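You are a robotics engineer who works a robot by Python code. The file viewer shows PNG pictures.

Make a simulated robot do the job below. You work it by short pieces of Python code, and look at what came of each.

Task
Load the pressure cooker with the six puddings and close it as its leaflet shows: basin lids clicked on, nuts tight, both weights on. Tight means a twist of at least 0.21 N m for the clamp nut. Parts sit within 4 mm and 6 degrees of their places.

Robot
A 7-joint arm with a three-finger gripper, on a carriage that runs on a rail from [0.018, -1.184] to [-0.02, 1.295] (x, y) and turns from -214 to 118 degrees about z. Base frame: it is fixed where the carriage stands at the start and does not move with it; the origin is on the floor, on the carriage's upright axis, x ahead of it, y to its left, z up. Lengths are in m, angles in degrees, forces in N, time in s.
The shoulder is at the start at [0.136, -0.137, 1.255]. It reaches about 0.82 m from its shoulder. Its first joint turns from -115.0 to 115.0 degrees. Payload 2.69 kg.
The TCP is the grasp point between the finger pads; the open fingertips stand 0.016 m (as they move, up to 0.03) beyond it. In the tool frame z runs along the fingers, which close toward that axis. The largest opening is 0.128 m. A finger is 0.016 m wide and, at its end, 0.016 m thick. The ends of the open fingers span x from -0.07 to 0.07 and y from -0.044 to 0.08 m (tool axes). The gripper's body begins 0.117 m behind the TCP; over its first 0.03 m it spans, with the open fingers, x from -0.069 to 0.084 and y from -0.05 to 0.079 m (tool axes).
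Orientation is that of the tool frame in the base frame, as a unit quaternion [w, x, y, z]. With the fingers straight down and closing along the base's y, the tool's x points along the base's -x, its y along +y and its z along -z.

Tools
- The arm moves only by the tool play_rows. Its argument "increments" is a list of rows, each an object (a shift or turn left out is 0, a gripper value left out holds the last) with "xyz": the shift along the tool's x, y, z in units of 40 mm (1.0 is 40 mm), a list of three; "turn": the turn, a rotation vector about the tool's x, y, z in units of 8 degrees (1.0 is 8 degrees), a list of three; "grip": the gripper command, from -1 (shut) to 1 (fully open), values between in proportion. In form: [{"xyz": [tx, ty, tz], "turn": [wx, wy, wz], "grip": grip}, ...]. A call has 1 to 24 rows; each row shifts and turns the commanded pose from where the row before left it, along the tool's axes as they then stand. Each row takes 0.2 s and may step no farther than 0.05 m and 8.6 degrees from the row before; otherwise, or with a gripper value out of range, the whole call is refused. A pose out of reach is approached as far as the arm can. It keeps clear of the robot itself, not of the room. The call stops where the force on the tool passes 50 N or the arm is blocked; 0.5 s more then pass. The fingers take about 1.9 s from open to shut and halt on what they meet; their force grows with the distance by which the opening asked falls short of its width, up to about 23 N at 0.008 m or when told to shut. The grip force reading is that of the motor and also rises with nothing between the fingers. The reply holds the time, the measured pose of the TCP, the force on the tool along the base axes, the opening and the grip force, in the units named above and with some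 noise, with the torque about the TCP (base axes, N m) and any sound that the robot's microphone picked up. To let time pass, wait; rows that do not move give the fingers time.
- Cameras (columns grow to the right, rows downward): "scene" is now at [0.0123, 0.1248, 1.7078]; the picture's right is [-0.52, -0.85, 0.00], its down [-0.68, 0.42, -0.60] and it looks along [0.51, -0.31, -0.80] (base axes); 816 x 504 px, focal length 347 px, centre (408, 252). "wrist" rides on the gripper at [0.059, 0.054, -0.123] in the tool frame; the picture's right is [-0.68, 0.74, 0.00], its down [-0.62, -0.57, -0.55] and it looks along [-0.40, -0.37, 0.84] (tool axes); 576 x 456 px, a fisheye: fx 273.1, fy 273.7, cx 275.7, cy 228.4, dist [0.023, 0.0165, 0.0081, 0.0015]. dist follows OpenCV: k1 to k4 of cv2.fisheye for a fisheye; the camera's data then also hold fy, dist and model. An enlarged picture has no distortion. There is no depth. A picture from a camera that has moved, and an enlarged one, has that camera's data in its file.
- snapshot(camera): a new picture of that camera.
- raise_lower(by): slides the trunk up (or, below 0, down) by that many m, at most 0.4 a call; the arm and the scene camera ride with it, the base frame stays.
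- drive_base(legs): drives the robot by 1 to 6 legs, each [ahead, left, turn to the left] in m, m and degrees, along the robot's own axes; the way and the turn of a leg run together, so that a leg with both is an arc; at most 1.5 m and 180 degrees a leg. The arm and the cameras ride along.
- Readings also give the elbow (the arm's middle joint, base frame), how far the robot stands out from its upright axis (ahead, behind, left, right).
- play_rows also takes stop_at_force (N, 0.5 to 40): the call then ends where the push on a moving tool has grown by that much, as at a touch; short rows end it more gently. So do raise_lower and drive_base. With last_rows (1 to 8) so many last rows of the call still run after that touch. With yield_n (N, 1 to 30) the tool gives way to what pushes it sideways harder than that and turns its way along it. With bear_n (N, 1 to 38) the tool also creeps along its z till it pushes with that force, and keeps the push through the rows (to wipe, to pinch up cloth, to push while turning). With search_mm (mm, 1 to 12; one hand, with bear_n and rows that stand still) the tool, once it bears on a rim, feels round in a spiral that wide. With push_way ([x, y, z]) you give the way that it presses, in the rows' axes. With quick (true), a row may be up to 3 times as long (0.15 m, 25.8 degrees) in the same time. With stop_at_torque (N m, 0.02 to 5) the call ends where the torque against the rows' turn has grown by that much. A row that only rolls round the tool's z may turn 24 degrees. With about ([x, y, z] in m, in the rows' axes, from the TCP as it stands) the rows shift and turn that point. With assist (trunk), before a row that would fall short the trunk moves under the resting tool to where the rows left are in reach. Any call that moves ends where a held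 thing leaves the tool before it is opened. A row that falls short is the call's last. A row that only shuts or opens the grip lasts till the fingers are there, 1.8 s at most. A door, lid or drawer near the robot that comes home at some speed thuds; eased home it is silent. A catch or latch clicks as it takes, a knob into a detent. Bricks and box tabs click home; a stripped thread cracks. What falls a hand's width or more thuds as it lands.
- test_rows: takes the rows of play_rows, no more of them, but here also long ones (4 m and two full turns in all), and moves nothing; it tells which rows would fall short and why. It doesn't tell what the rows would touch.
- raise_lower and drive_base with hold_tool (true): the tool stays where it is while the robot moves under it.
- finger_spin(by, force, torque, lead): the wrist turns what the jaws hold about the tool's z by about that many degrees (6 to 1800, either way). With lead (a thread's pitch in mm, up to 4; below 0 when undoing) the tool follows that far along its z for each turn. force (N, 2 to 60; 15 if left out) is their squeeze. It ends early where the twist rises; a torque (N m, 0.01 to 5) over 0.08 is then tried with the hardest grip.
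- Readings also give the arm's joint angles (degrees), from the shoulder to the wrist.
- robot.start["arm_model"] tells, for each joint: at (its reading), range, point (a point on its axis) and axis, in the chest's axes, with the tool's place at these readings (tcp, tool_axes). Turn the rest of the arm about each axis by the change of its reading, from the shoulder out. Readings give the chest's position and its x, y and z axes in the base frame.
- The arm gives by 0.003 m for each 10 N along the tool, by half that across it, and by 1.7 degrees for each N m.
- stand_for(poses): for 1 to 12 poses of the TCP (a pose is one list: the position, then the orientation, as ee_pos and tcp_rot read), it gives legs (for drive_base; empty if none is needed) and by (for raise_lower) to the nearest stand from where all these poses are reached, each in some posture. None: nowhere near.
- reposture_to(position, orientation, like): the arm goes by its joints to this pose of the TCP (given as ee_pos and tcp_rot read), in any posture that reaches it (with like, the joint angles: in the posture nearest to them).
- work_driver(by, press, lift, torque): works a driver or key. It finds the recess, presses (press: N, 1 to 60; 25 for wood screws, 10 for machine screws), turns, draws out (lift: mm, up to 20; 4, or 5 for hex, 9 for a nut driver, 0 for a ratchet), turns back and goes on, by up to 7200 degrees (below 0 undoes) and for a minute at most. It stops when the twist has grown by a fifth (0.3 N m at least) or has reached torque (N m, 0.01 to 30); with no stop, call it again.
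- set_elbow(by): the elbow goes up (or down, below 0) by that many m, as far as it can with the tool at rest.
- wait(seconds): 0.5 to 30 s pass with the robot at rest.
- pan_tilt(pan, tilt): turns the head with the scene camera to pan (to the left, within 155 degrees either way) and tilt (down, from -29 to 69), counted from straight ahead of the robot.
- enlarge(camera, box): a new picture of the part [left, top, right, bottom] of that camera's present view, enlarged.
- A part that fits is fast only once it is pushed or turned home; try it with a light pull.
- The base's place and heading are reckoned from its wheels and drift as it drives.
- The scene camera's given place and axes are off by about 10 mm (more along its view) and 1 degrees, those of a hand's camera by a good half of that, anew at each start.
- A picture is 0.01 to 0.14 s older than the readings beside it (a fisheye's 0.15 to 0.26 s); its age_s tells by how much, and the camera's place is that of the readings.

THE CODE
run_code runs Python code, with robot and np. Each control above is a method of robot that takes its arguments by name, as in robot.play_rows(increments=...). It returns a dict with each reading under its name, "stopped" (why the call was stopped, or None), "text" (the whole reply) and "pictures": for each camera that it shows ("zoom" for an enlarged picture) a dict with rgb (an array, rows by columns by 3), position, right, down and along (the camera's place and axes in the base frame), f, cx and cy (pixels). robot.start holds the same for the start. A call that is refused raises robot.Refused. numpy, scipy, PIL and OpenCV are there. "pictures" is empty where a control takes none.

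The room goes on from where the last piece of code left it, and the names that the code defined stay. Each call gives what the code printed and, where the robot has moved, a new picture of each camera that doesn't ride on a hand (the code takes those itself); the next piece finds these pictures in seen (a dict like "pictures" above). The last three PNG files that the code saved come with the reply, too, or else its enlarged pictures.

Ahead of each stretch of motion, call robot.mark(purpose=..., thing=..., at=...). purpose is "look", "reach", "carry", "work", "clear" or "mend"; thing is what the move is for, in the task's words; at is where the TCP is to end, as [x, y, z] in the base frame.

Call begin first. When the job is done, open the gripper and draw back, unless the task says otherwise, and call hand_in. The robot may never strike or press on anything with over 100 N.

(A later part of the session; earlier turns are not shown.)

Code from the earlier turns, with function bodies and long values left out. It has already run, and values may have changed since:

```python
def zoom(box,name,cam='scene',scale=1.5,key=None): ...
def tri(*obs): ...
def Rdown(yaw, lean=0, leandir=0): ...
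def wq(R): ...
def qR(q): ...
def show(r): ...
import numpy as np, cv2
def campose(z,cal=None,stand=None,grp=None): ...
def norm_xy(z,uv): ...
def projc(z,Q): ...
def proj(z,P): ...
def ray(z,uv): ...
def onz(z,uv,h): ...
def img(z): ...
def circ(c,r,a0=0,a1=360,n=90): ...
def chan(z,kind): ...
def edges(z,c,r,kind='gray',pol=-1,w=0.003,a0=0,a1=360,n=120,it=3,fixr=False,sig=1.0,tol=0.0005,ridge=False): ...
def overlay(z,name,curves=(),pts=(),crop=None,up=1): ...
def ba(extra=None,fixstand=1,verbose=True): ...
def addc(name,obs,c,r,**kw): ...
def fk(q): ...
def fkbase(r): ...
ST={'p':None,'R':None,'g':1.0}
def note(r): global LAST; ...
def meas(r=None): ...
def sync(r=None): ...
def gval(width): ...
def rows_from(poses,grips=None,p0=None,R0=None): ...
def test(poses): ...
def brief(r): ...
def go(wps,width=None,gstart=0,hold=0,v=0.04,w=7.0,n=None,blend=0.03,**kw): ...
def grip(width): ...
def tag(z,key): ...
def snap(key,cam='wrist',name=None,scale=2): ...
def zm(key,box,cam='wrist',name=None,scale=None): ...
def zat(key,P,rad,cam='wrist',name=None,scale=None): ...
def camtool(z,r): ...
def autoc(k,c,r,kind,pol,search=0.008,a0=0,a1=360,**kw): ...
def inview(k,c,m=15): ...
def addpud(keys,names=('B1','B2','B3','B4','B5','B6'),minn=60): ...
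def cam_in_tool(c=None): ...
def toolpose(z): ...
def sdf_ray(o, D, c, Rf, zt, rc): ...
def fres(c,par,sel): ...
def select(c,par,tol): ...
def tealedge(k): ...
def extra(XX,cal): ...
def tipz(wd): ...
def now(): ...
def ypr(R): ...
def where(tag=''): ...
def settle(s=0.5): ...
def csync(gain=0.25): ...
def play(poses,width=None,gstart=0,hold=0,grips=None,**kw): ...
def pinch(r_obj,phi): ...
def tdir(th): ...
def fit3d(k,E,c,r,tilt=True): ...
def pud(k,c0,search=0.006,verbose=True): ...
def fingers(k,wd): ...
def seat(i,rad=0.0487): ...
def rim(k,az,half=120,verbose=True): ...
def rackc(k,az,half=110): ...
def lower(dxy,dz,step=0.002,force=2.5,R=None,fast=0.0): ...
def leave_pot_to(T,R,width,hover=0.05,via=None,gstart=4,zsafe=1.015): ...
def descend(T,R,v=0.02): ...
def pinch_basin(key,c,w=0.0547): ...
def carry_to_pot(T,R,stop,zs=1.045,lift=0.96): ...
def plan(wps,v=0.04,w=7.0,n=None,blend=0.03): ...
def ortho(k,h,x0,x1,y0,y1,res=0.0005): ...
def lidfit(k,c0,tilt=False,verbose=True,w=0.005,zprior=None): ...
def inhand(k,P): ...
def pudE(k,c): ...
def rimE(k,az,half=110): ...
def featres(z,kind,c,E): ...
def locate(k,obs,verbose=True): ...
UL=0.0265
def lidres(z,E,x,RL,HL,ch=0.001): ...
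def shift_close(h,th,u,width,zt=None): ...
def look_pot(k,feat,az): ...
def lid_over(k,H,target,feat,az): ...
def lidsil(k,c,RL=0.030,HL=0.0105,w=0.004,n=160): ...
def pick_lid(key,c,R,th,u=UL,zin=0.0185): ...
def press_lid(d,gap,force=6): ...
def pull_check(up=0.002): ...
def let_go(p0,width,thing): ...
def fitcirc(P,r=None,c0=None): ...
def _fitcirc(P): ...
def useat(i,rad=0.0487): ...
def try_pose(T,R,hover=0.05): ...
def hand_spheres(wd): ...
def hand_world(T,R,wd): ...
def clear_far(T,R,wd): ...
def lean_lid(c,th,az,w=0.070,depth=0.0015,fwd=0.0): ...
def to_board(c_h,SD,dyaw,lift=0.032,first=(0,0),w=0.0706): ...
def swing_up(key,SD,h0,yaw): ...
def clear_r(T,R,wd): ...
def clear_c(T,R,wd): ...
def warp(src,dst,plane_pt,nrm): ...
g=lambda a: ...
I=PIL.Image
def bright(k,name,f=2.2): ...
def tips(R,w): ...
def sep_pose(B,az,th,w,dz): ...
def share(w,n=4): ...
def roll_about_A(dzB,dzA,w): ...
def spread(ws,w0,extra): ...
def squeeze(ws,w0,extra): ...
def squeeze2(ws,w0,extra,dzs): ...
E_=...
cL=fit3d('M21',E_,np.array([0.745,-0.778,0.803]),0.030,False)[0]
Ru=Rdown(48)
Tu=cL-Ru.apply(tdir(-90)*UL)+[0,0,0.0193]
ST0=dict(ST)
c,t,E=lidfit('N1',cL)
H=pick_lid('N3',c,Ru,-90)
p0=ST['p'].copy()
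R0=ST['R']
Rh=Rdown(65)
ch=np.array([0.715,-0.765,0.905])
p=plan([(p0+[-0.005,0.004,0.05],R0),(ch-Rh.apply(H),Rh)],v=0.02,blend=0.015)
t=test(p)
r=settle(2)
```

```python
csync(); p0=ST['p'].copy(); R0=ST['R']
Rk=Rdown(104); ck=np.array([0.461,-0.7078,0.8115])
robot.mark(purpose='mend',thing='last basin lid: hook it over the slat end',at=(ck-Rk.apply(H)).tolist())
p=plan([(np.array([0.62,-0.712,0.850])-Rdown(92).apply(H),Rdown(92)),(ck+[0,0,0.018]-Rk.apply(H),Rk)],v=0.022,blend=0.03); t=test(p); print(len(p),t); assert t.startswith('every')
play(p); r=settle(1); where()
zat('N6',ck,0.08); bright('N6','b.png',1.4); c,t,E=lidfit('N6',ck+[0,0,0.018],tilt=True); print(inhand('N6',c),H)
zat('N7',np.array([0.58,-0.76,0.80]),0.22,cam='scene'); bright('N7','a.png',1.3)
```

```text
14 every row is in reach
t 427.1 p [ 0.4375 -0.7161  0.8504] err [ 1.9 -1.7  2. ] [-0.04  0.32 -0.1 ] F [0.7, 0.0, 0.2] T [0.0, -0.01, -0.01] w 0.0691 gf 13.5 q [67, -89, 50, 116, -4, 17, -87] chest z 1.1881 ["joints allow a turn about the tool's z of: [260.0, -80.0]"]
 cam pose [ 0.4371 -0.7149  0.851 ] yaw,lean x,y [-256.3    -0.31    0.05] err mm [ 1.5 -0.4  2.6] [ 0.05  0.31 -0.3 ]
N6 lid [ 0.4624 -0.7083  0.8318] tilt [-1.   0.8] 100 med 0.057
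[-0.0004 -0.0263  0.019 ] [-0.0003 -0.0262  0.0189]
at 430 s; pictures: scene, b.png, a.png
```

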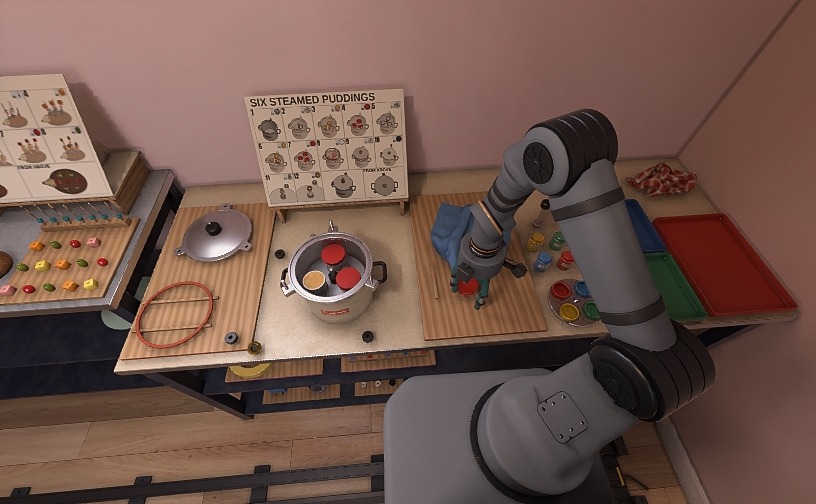

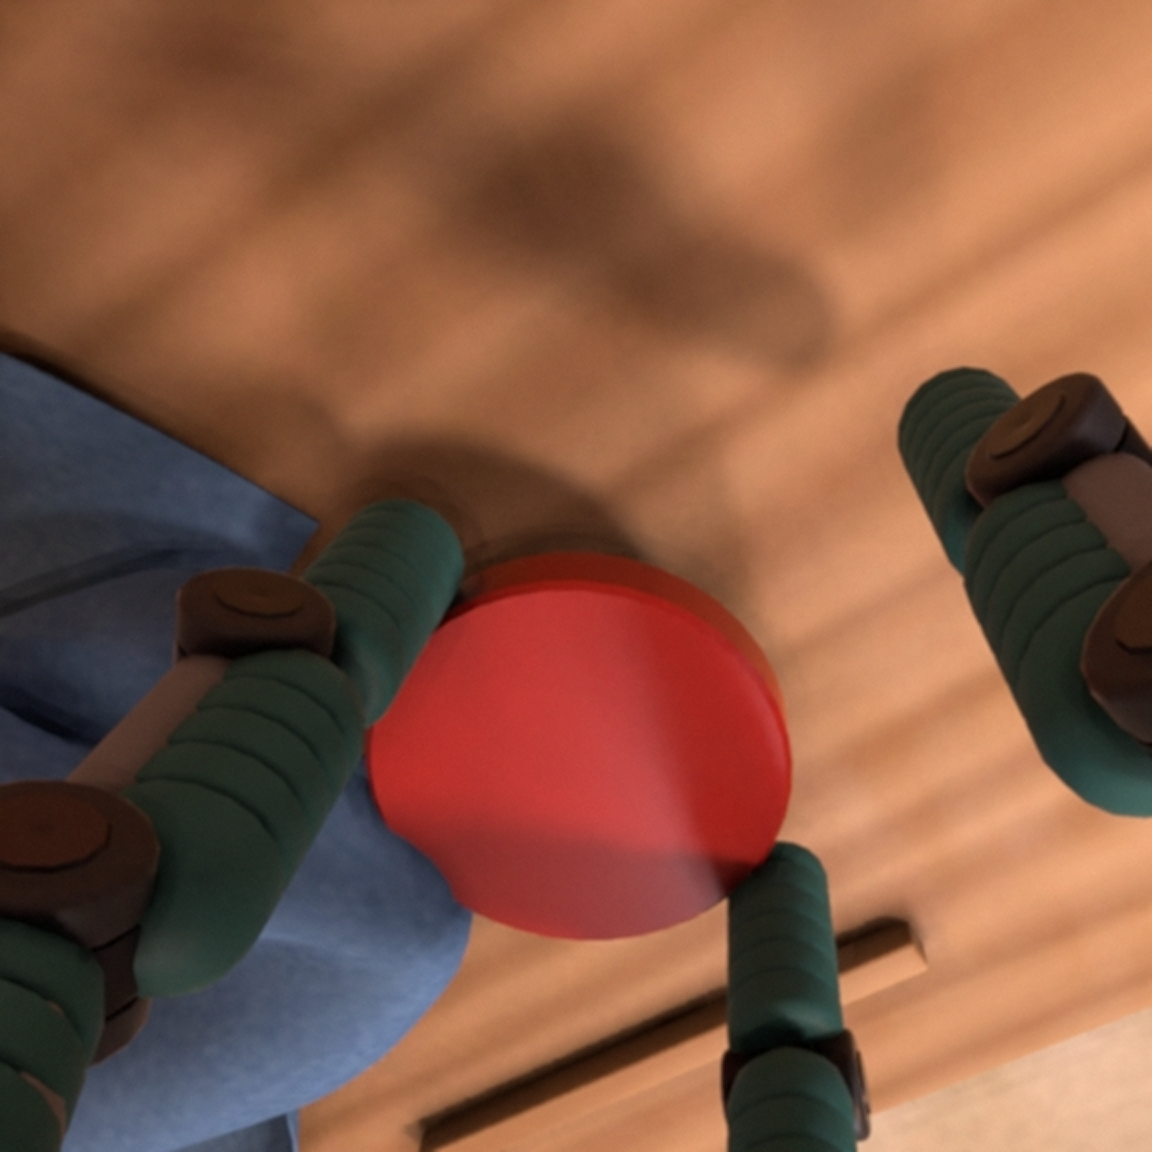

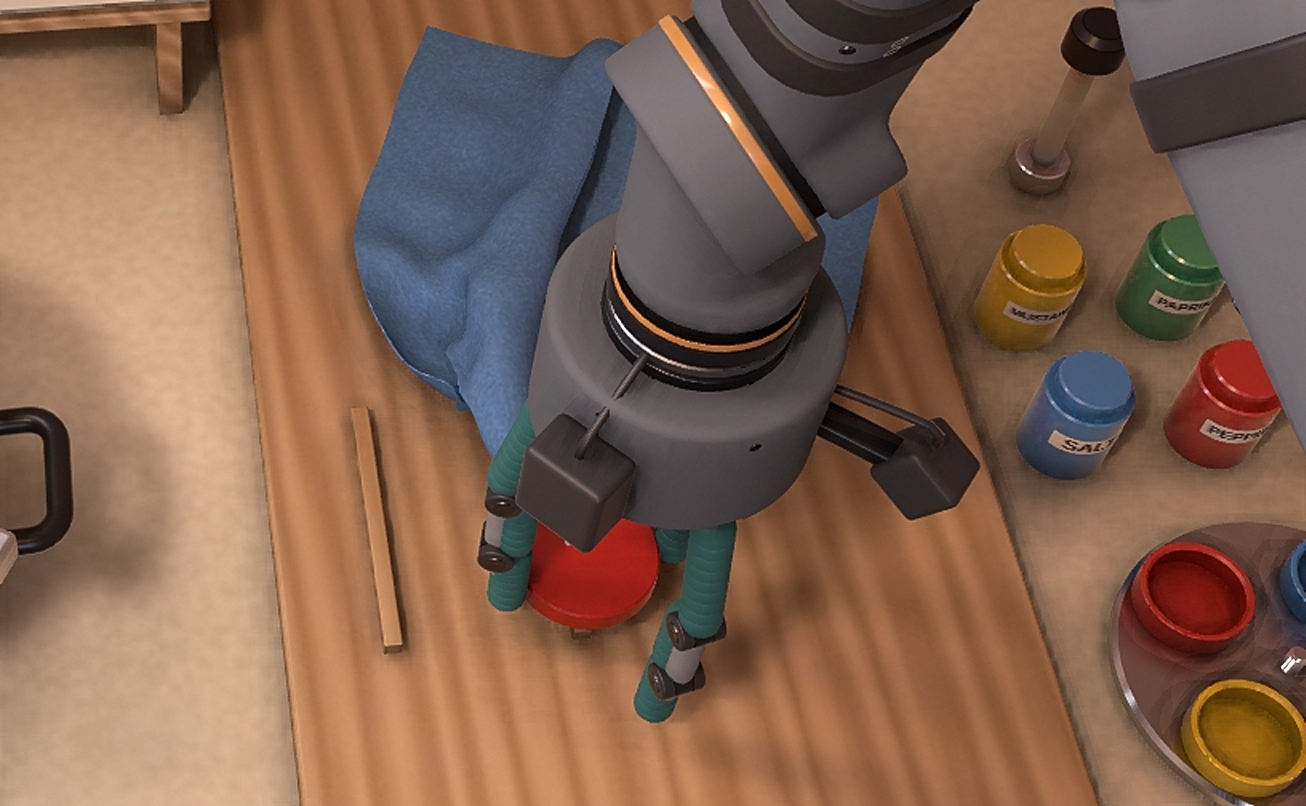

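```python
print(onz('N6',(926,968),0.7995),onz('N6',(912,945),0.7995),onz('N6',(905,920),0.792))
dy=onz('N6',(926,968),0.7995)[1]-(-0.6239); print('dy',dy)
csync(); r=lower((ck[0]-c[0],ck[1]+np.clip(dy,-0.002,0.002)-c[1]),0.024,step=0.002,force=2.0,fast=0.015); r=settle(); brief(r)
zat('N8',ck,0.07); c,t,E=lidfit('N8',ck,tilt=True)
assert c[2]<0.8155
csync(); p0=ST['p'].copy(); R=ST['R']; grip(0.084); settle()
zat('N9',ck,0.07); bright('N9','b.png',1.4); c,t,E=lidfit('N9',ck-[0,0,0.004],tilt=True)
zat('N10',ck,0.06,cam='scene'); bright('N10','a.png',1.3)
```

```text
[ 0.4419 -0.6236  0.7995] [ 0.4419 -0.6303  0.7995] [ 0.4422 -0.6306  0.792 ]
dy 0.00026433464999742196
t 434.4 p [ 0.4351 -0.7153  0.8288] err [-0.6 -1.2  1.8] [-0.06 -0.33 -0.12] F [0.4, -0.7, 1.1] T [0.02, -0.01, -0.01] w 0.0691 gf 13.9 q [68, -90, 53, 116, -4, 13, -84] chest z 1.1881 ["joints allow a turn about the tool's z of: [260.0, -250.0]", "stopped in row 7: the force on the tool changed by as much as was asked; the commanded pose now lies on the row's line, as far along as the tool got"]
STOPPED stopped in row 7: the force on the tool changed by as much as was asked; the commanded pose now lies on the row's line, as far along as the tool got
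t 435.0 p [ 0.4351 -0.7153  0.8288] err [-0.1 -0.3 -0.7] [-0.02 -0.16 -0.01] F [0.7, -0.4, 0.5] T [-0.04, -0.03, 0.01] w 0.0691 gf 14.5 q [68, -90, 53, 116, -4, 13, -84] chest z 1.1881 ['mean force: [-0.12, -0.33, 0.24]']
N8 lid [ 0.4608 -0.7082  0.8096] tilt [-2.2 -0.6] 99 med 0.083
t 437.2 p [ 0.4349 -0.7156  0.8294] err [-0.2 -0.7 -0.1] [0.01 0.46 0.02] F [-0.3, 0.1, 1.4] T [0.0, -0.03, -0.04] w 0.0844 gf 0.1 q [68, -90, 53, 116, -3, 13, -85] chest z 1.1881 ['mean force: [-0.03, -0.06, 0.18]', "joints allow a turn about the tool's z of: [260.0, -250.0]"]
N9 lid [ 0.4603 -0.7088  0.808 ] tilt [-9.  -0.2] 104 med 0.059
at 438 s; pictures: scene, b.png, a.png
```

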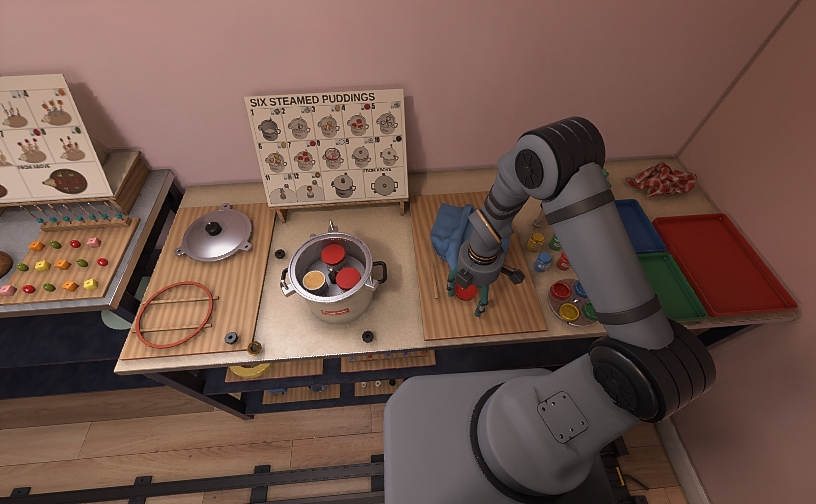

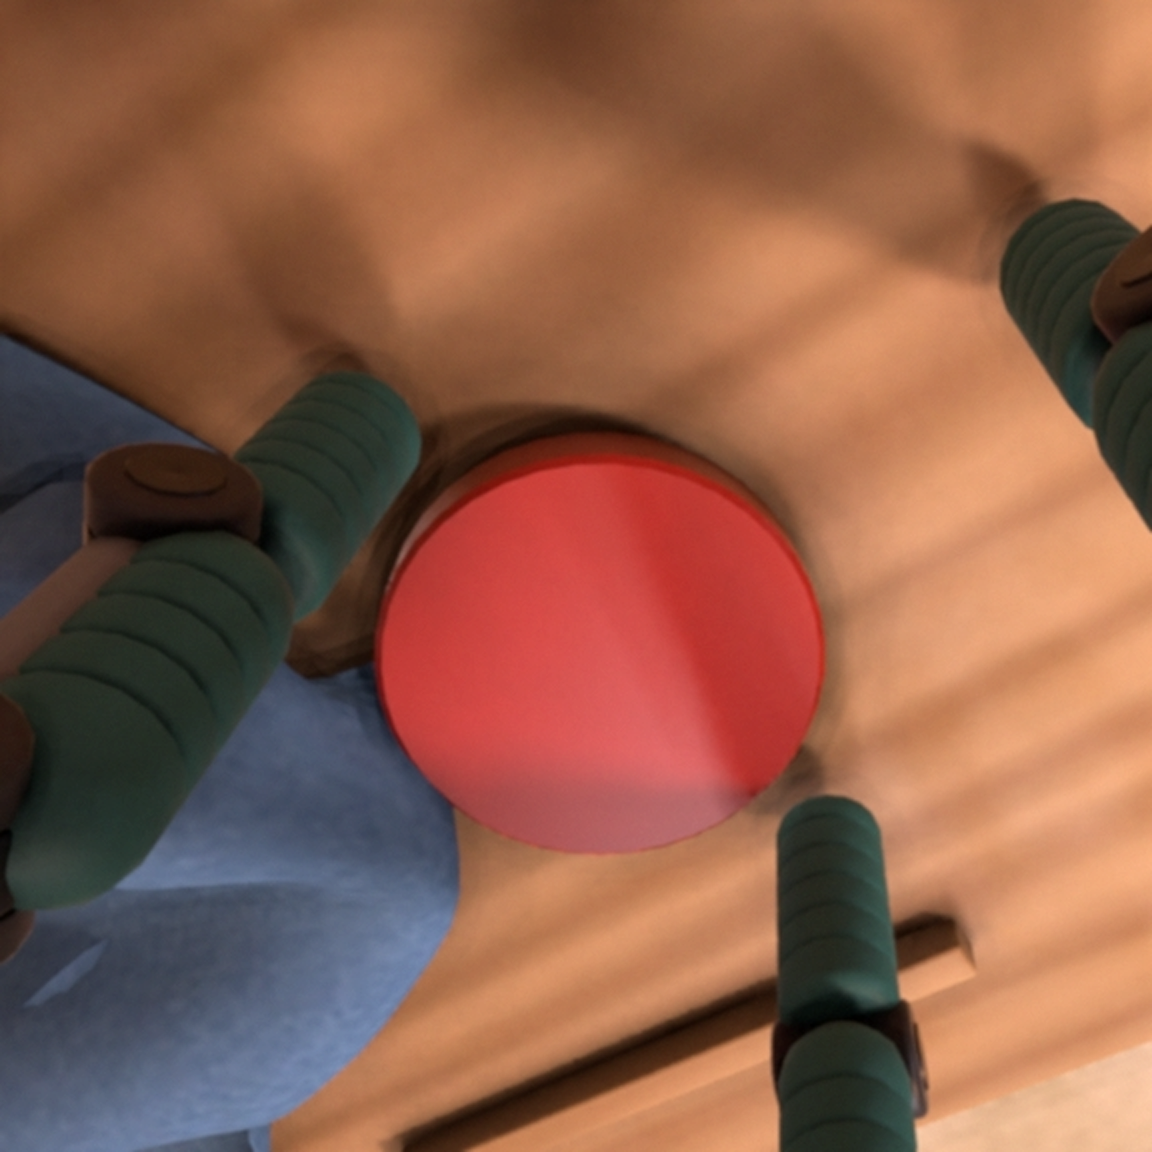

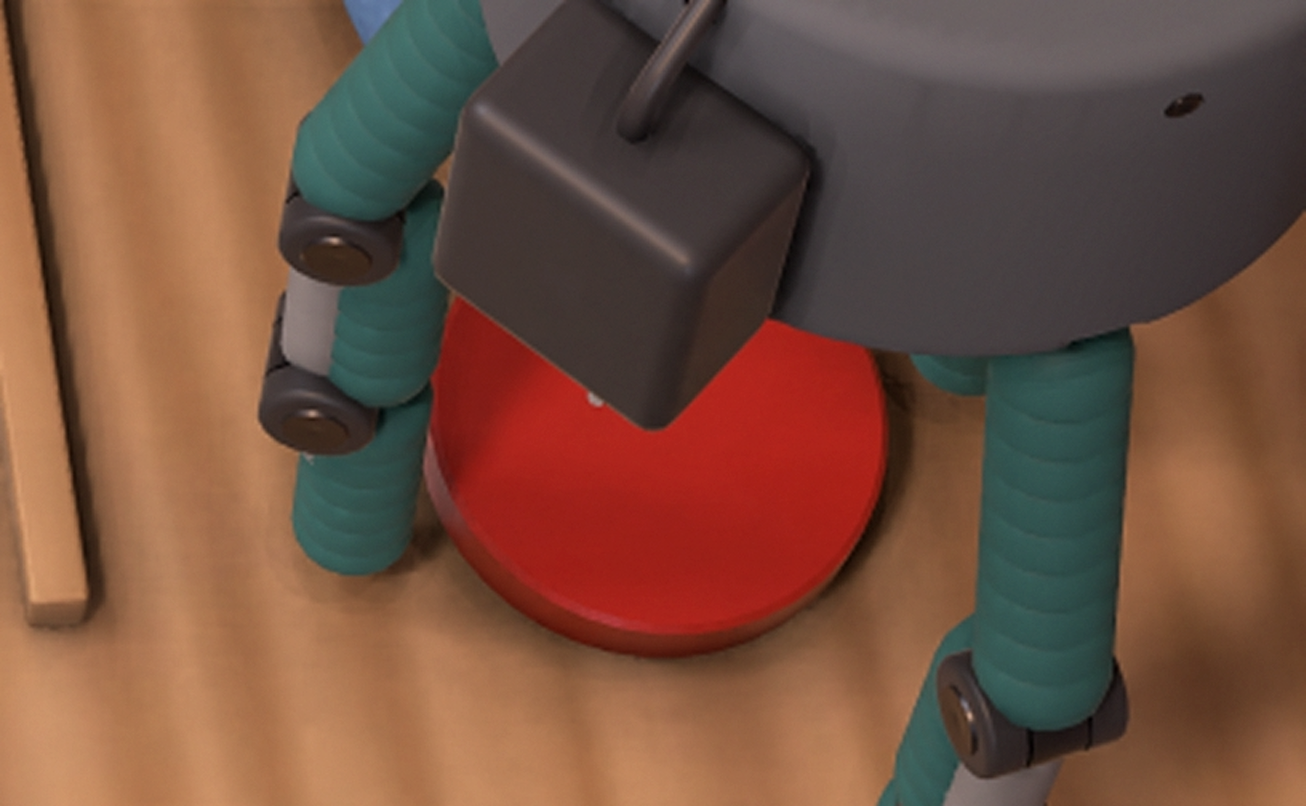

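```python
csync(); p0=ST['p'].copy(); R0=ST['R']; Rc=Rdown(88); Pc=np.array([0.61,-0.712,0.792])
robot.mark(purpose='mend',thing='blue cloth: pinch it',at=(Pc+[0,0,0.03]).tolist())
p=plan([(p0+[0,0,0.05],R0),(Pc+[0,0,0.105],Rc)],v=0.028,blend=0.02); t=test(p); print(len(p),t); assert t.startswith('every')
play(p,width=0.06,gstart=3); settle(); where()
snap('N11','wrist','b.png')
zat('N12',np.array([0.58,-0.73,0.80]),0.19,cam='scene'); bright('N12','a.png',1.3)
I.fromarray(np.hstack([ortho('N11',0.80,0.42,0.80,-0.90,-0.56,0.0006),ortho('N12',0.80,0.42,0.80,-0.90,-0.56,0.0006)])).save('c.png')
```

```text
10 every row is in reach
t 440.1 p [ 0.6111 -0.7105  0.8971] err [1.1 1.5 0.1] [0.25 0.24 0.54] F [-0.3, -0.6, 0.1] T [0.0, 0.01, 0.0] w 0.0605 gf 0.0 q [44, -56, 55, 83, -13, 50, -90] chest z 1.1881 ["joints allow a turn about the tool's z of: [260.0, -80.0]"]
 cam pose [ 0.6106 -0.7099  0.8973] yaw,lean x,y [88.47 -0.17  0.22] err mm [0.6 2.1 0.3] [0.22 0.17 0.47]
at 441 s; pictures: scene, b.png, a.png, c.png
```

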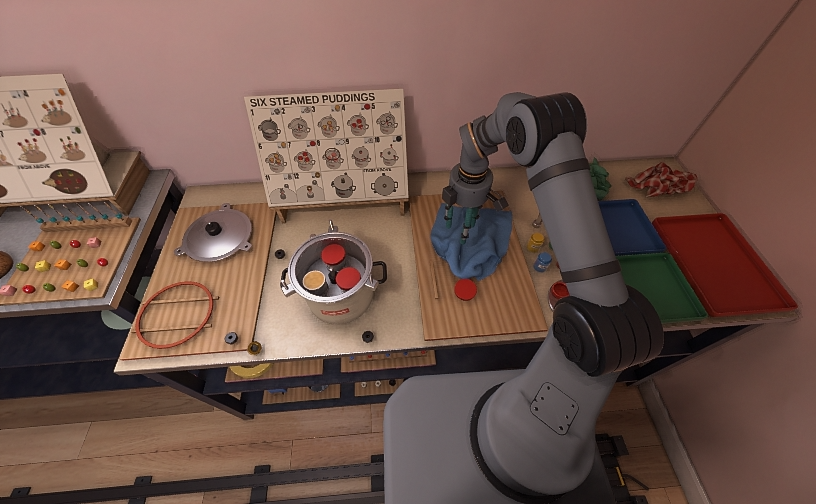

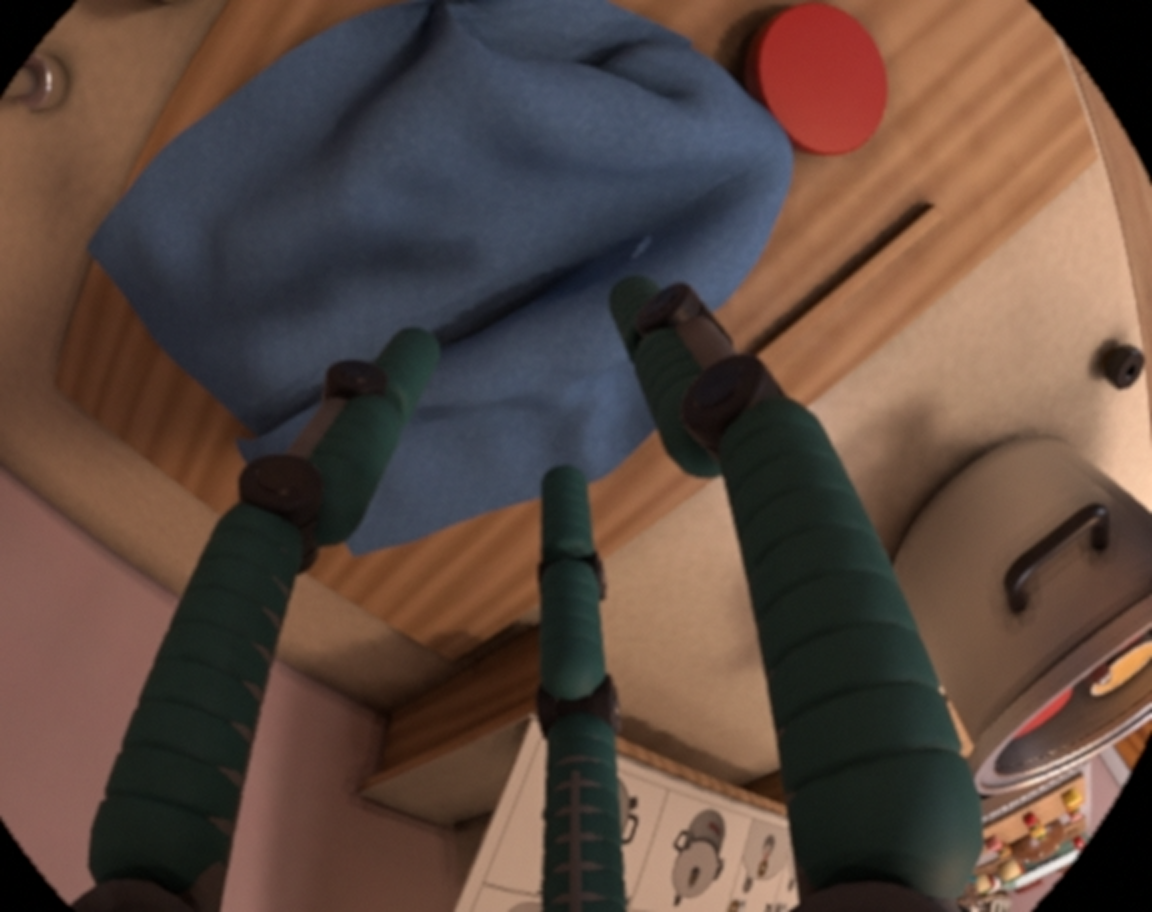

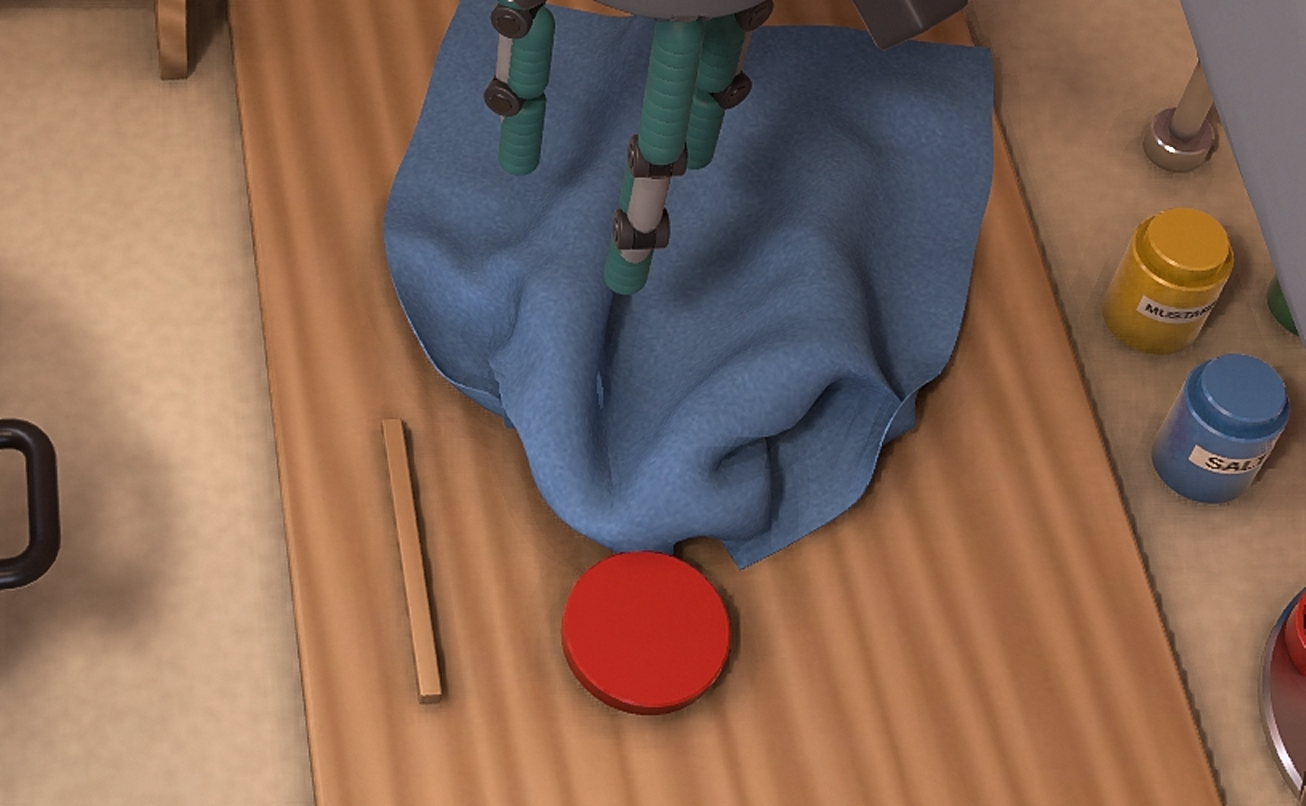

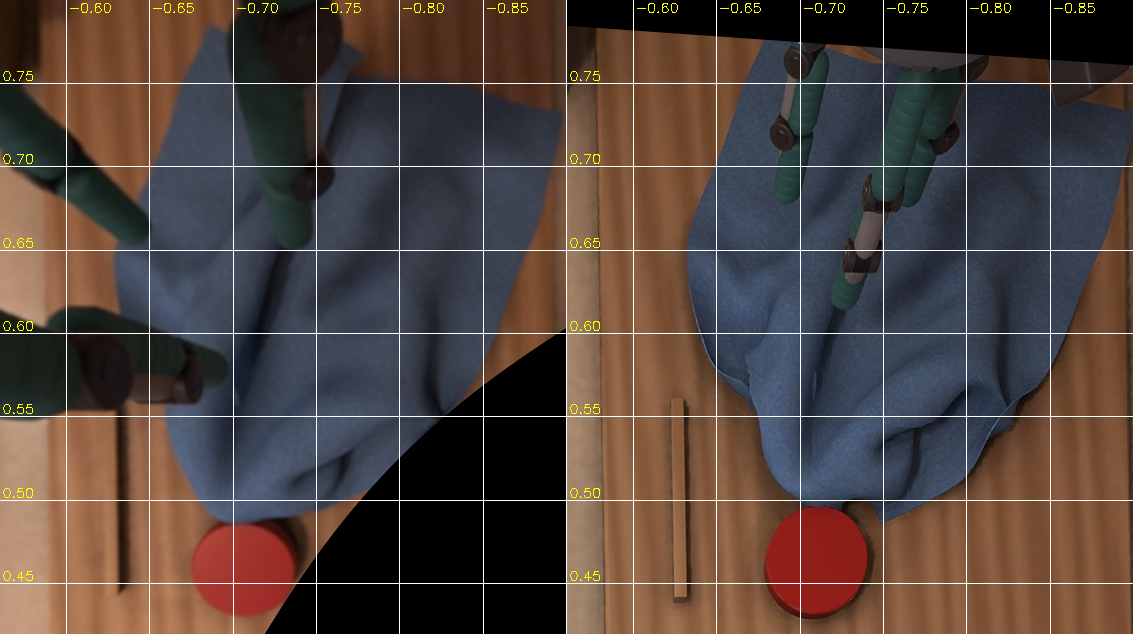

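```python
csync(); R=Rdown(88); Pc=np.array([0.615,-0.733,0.792+tipz(0.06)])
go([(Pc+[0,0,0.035],R),(Pc+[0,0,0.009],R)],v=0.022,blend=0.01)
csync(); r=lower((0,0),0.012,step=0.002,force=6); r=settle(); brief(r)
csync(); p0=ST['p'].copy(); R=ST['R']; print('tips at',p0[2]-tipz(0.06))
robot.mark(purpose='mend',thing='blue cloth: pinch it',at=p0.tolist())
ws=[0.048,0.036,0.024,0.012,0.0]; poses=[]; gs=[]
for w in ws:
    poses+=[(p0-[0,0,max(0,tipz(0.06)-tipz(w))*0.7],R)]; gs+=[gval(w) if w>0 else -1]
ST['g']=-1
play(poses+[poses[-1]]*3,grips=gs+[None]*3); r=settle(); brief(r)
zat('N13',Pc-[0.03,0,0.025],0.10); bright('N13','b.png',1.5)
zat('N14',np.array([0.56,-0.72,0.80]),0.13,cam='scene'); bright('N14','a.png',1.3)
```

```text
t 442.0 p [ 0.6155 -0.7336  0.8292] err [ 0.5 -0.6 -1.3] [0.08 0.08 0.22] F [-0.1, 0.7, -0.8] T [-0.04, -0.03, 0.01] w 0.0605 gf 0.1 q [44, -53, 65, 80, -10, 42, -90] chest z 1.1881 ["joints allow a turn about the tool's z of: [260.0, -80.0]"]
t 443.9 p [ 0.6156 -0.7348  0.823 ] err [ 0.7 -2.4  5.8] [0.05 0.02 0.22] F [0.2, -0.3, 0.6] T [-0.01, -0.05, 0.04] w 0.0605 gf 0.0 q [44, -53, 66, 79, -10, 41, -90] chest z 1.1881 ["joints allow a turn about the tool's z of: [260.0, -80.0]", "stopped in row 6: the force on the tool changed by as much as was asked; the commanded pose now lies on the row's line, as far along as the tool got"]
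STOPPED stopped in row 6: the force on the tool changed by as much as was asked; the commanded pose now lies on the row's line, as far along as the tool got
t 444.4 p [ 0.6156 -0.7348  0.823 ] err [ 0.7  0.2 -0.3] [ 0.02 -0.03  0.18] F [0.3, -0.1, 0.2] T [-0.04, -0.03, 0.0] w 0.0605 gf 0.1 q [44, -53, 66, 79, -10, 41, -90] chest z 1.1881 ['mean force: [0.09, 0.2, 0.95]']
tips at 0.7939052900695671
t 447.6 p [ 0.6165 -0.7356  0.821 ] err [ 1.5 -0.6  1.4] [ 0.1  -0.13 -0.15] F [-1.1, 0.4, 7.2] T [-0.04, 0.02, 0.02] w 0.0112 gf 23.0 q [44, -53, 66, 79, -10, 40, -90] chest z 1.188 ['mean force: [-1.3, -0.36, 7.72]', "joints allow a turn about the tool's z of: [260.0, -80.0]"]
t 448.1 p [ 0.6165 -0.7356  0.8211] err [ 1.5 -0.6  1.5] [ 0.1  -0.13 -0.15] F [-0.2, 0.2, 7.7] T [-0.02, 0.04, -0.01] w 0.0112 gf 22.6 q [44, -53, 66, 79, -10, 40, -90] chest z 1.188 ['mean force: [-1.15, -0.24, 8.0]']
at 449 s; pictures: scene, b.png, a.png
```

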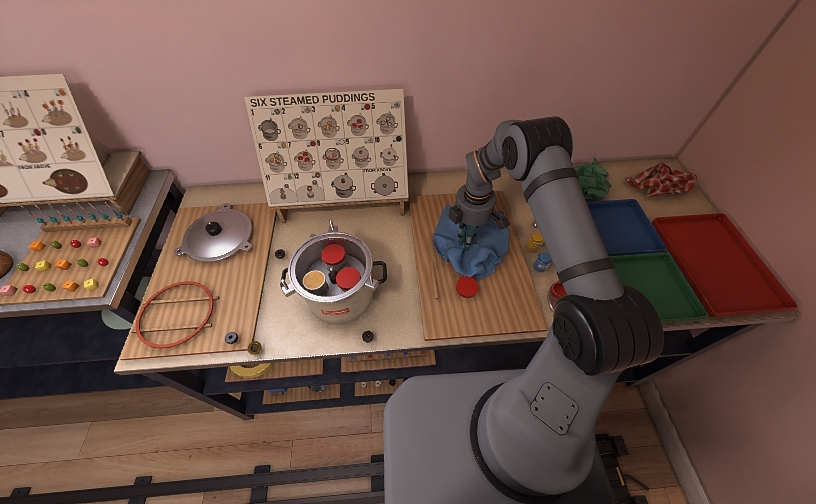

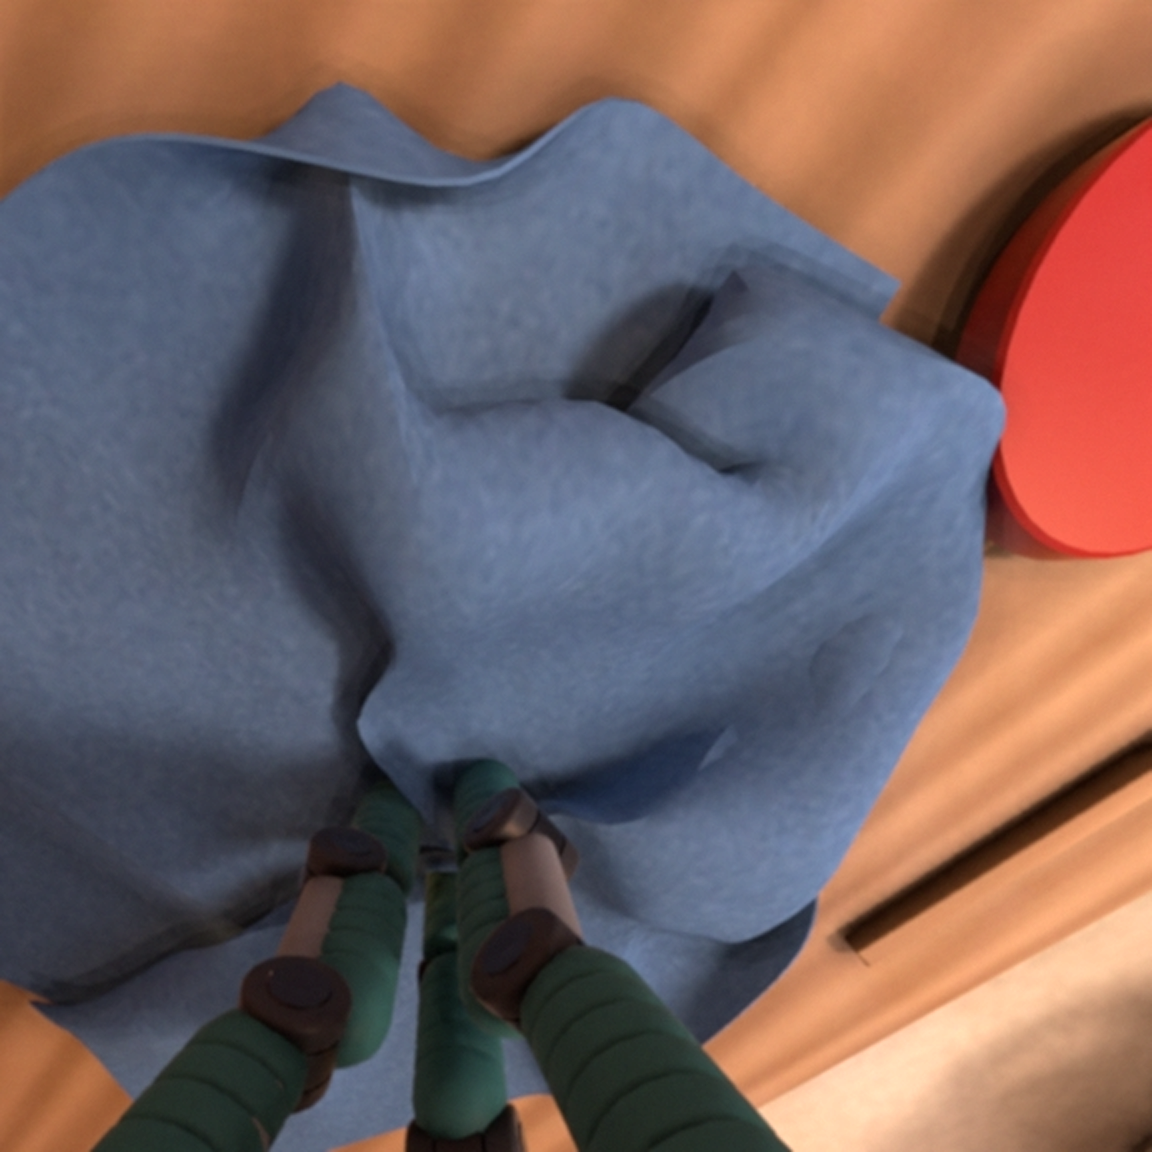

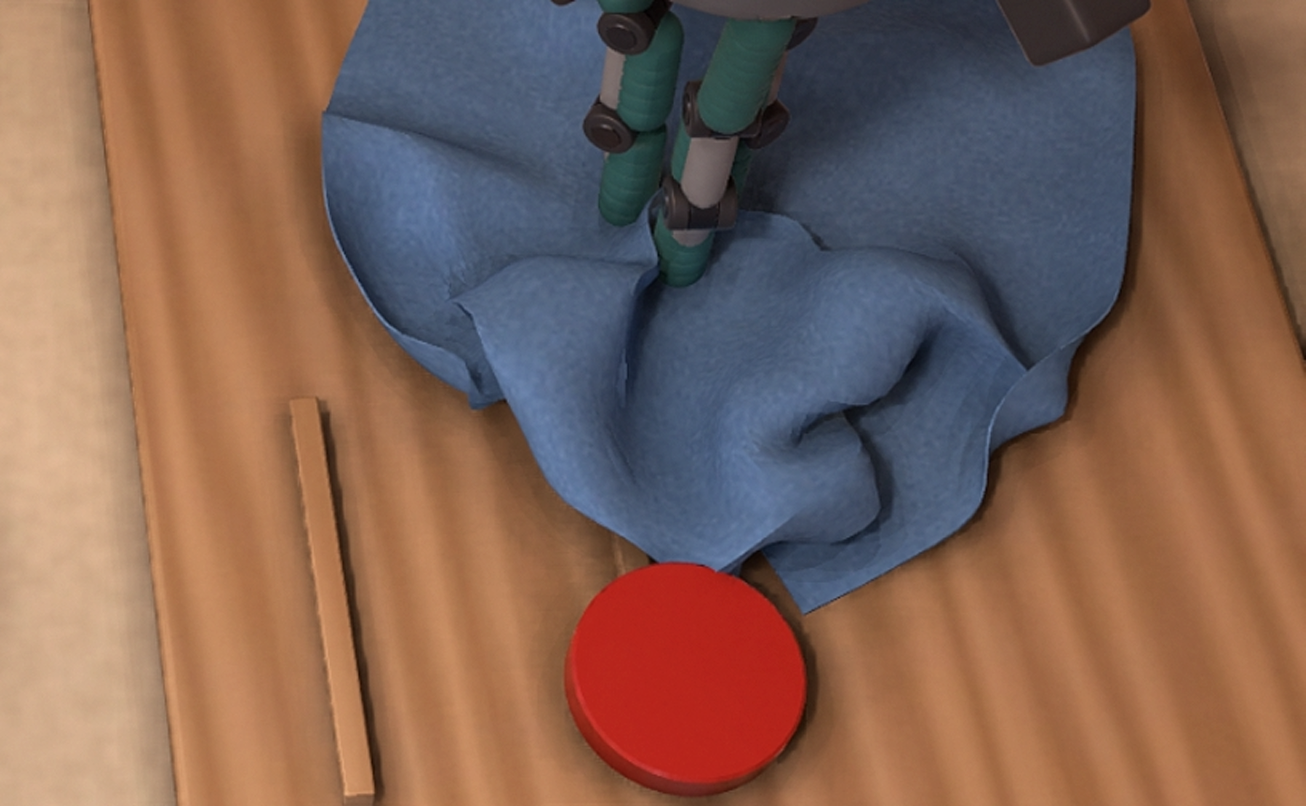

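```python
import inspect
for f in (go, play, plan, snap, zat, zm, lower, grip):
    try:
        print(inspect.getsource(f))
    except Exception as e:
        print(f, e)
where()
snap('c1','scene','c1.png')
zat('c1z',np.array([0.53,-0.72,0.80]),0.13,'scene','c1z.png')
snap('c1w','wrist','c1w.png')
```

```text
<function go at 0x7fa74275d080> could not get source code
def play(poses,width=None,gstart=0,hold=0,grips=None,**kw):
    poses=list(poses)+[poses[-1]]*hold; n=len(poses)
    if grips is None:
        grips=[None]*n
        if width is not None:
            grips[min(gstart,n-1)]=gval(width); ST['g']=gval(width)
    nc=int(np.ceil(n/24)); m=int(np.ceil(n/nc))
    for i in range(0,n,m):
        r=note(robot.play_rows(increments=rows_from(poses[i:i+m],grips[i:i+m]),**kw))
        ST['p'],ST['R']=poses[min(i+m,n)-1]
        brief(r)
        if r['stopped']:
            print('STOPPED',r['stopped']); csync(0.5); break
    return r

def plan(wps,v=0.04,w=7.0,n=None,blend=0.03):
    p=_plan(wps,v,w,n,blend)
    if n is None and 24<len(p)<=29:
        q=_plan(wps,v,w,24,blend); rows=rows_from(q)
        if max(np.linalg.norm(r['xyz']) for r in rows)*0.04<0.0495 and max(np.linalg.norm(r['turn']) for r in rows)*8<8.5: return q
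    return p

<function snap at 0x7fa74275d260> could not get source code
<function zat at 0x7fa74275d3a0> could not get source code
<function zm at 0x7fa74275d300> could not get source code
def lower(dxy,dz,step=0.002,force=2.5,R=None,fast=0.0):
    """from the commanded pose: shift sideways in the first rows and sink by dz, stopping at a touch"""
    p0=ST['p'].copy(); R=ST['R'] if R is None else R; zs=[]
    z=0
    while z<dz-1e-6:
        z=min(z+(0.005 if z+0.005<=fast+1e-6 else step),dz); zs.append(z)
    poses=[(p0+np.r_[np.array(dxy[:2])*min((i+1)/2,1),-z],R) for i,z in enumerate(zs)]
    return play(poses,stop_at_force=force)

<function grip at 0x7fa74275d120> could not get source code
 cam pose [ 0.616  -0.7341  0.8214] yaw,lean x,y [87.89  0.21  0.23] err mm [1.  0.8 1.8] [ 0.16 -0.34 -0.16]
at 451 s; pictures: c1.png, c1z.png, c1w.png
```

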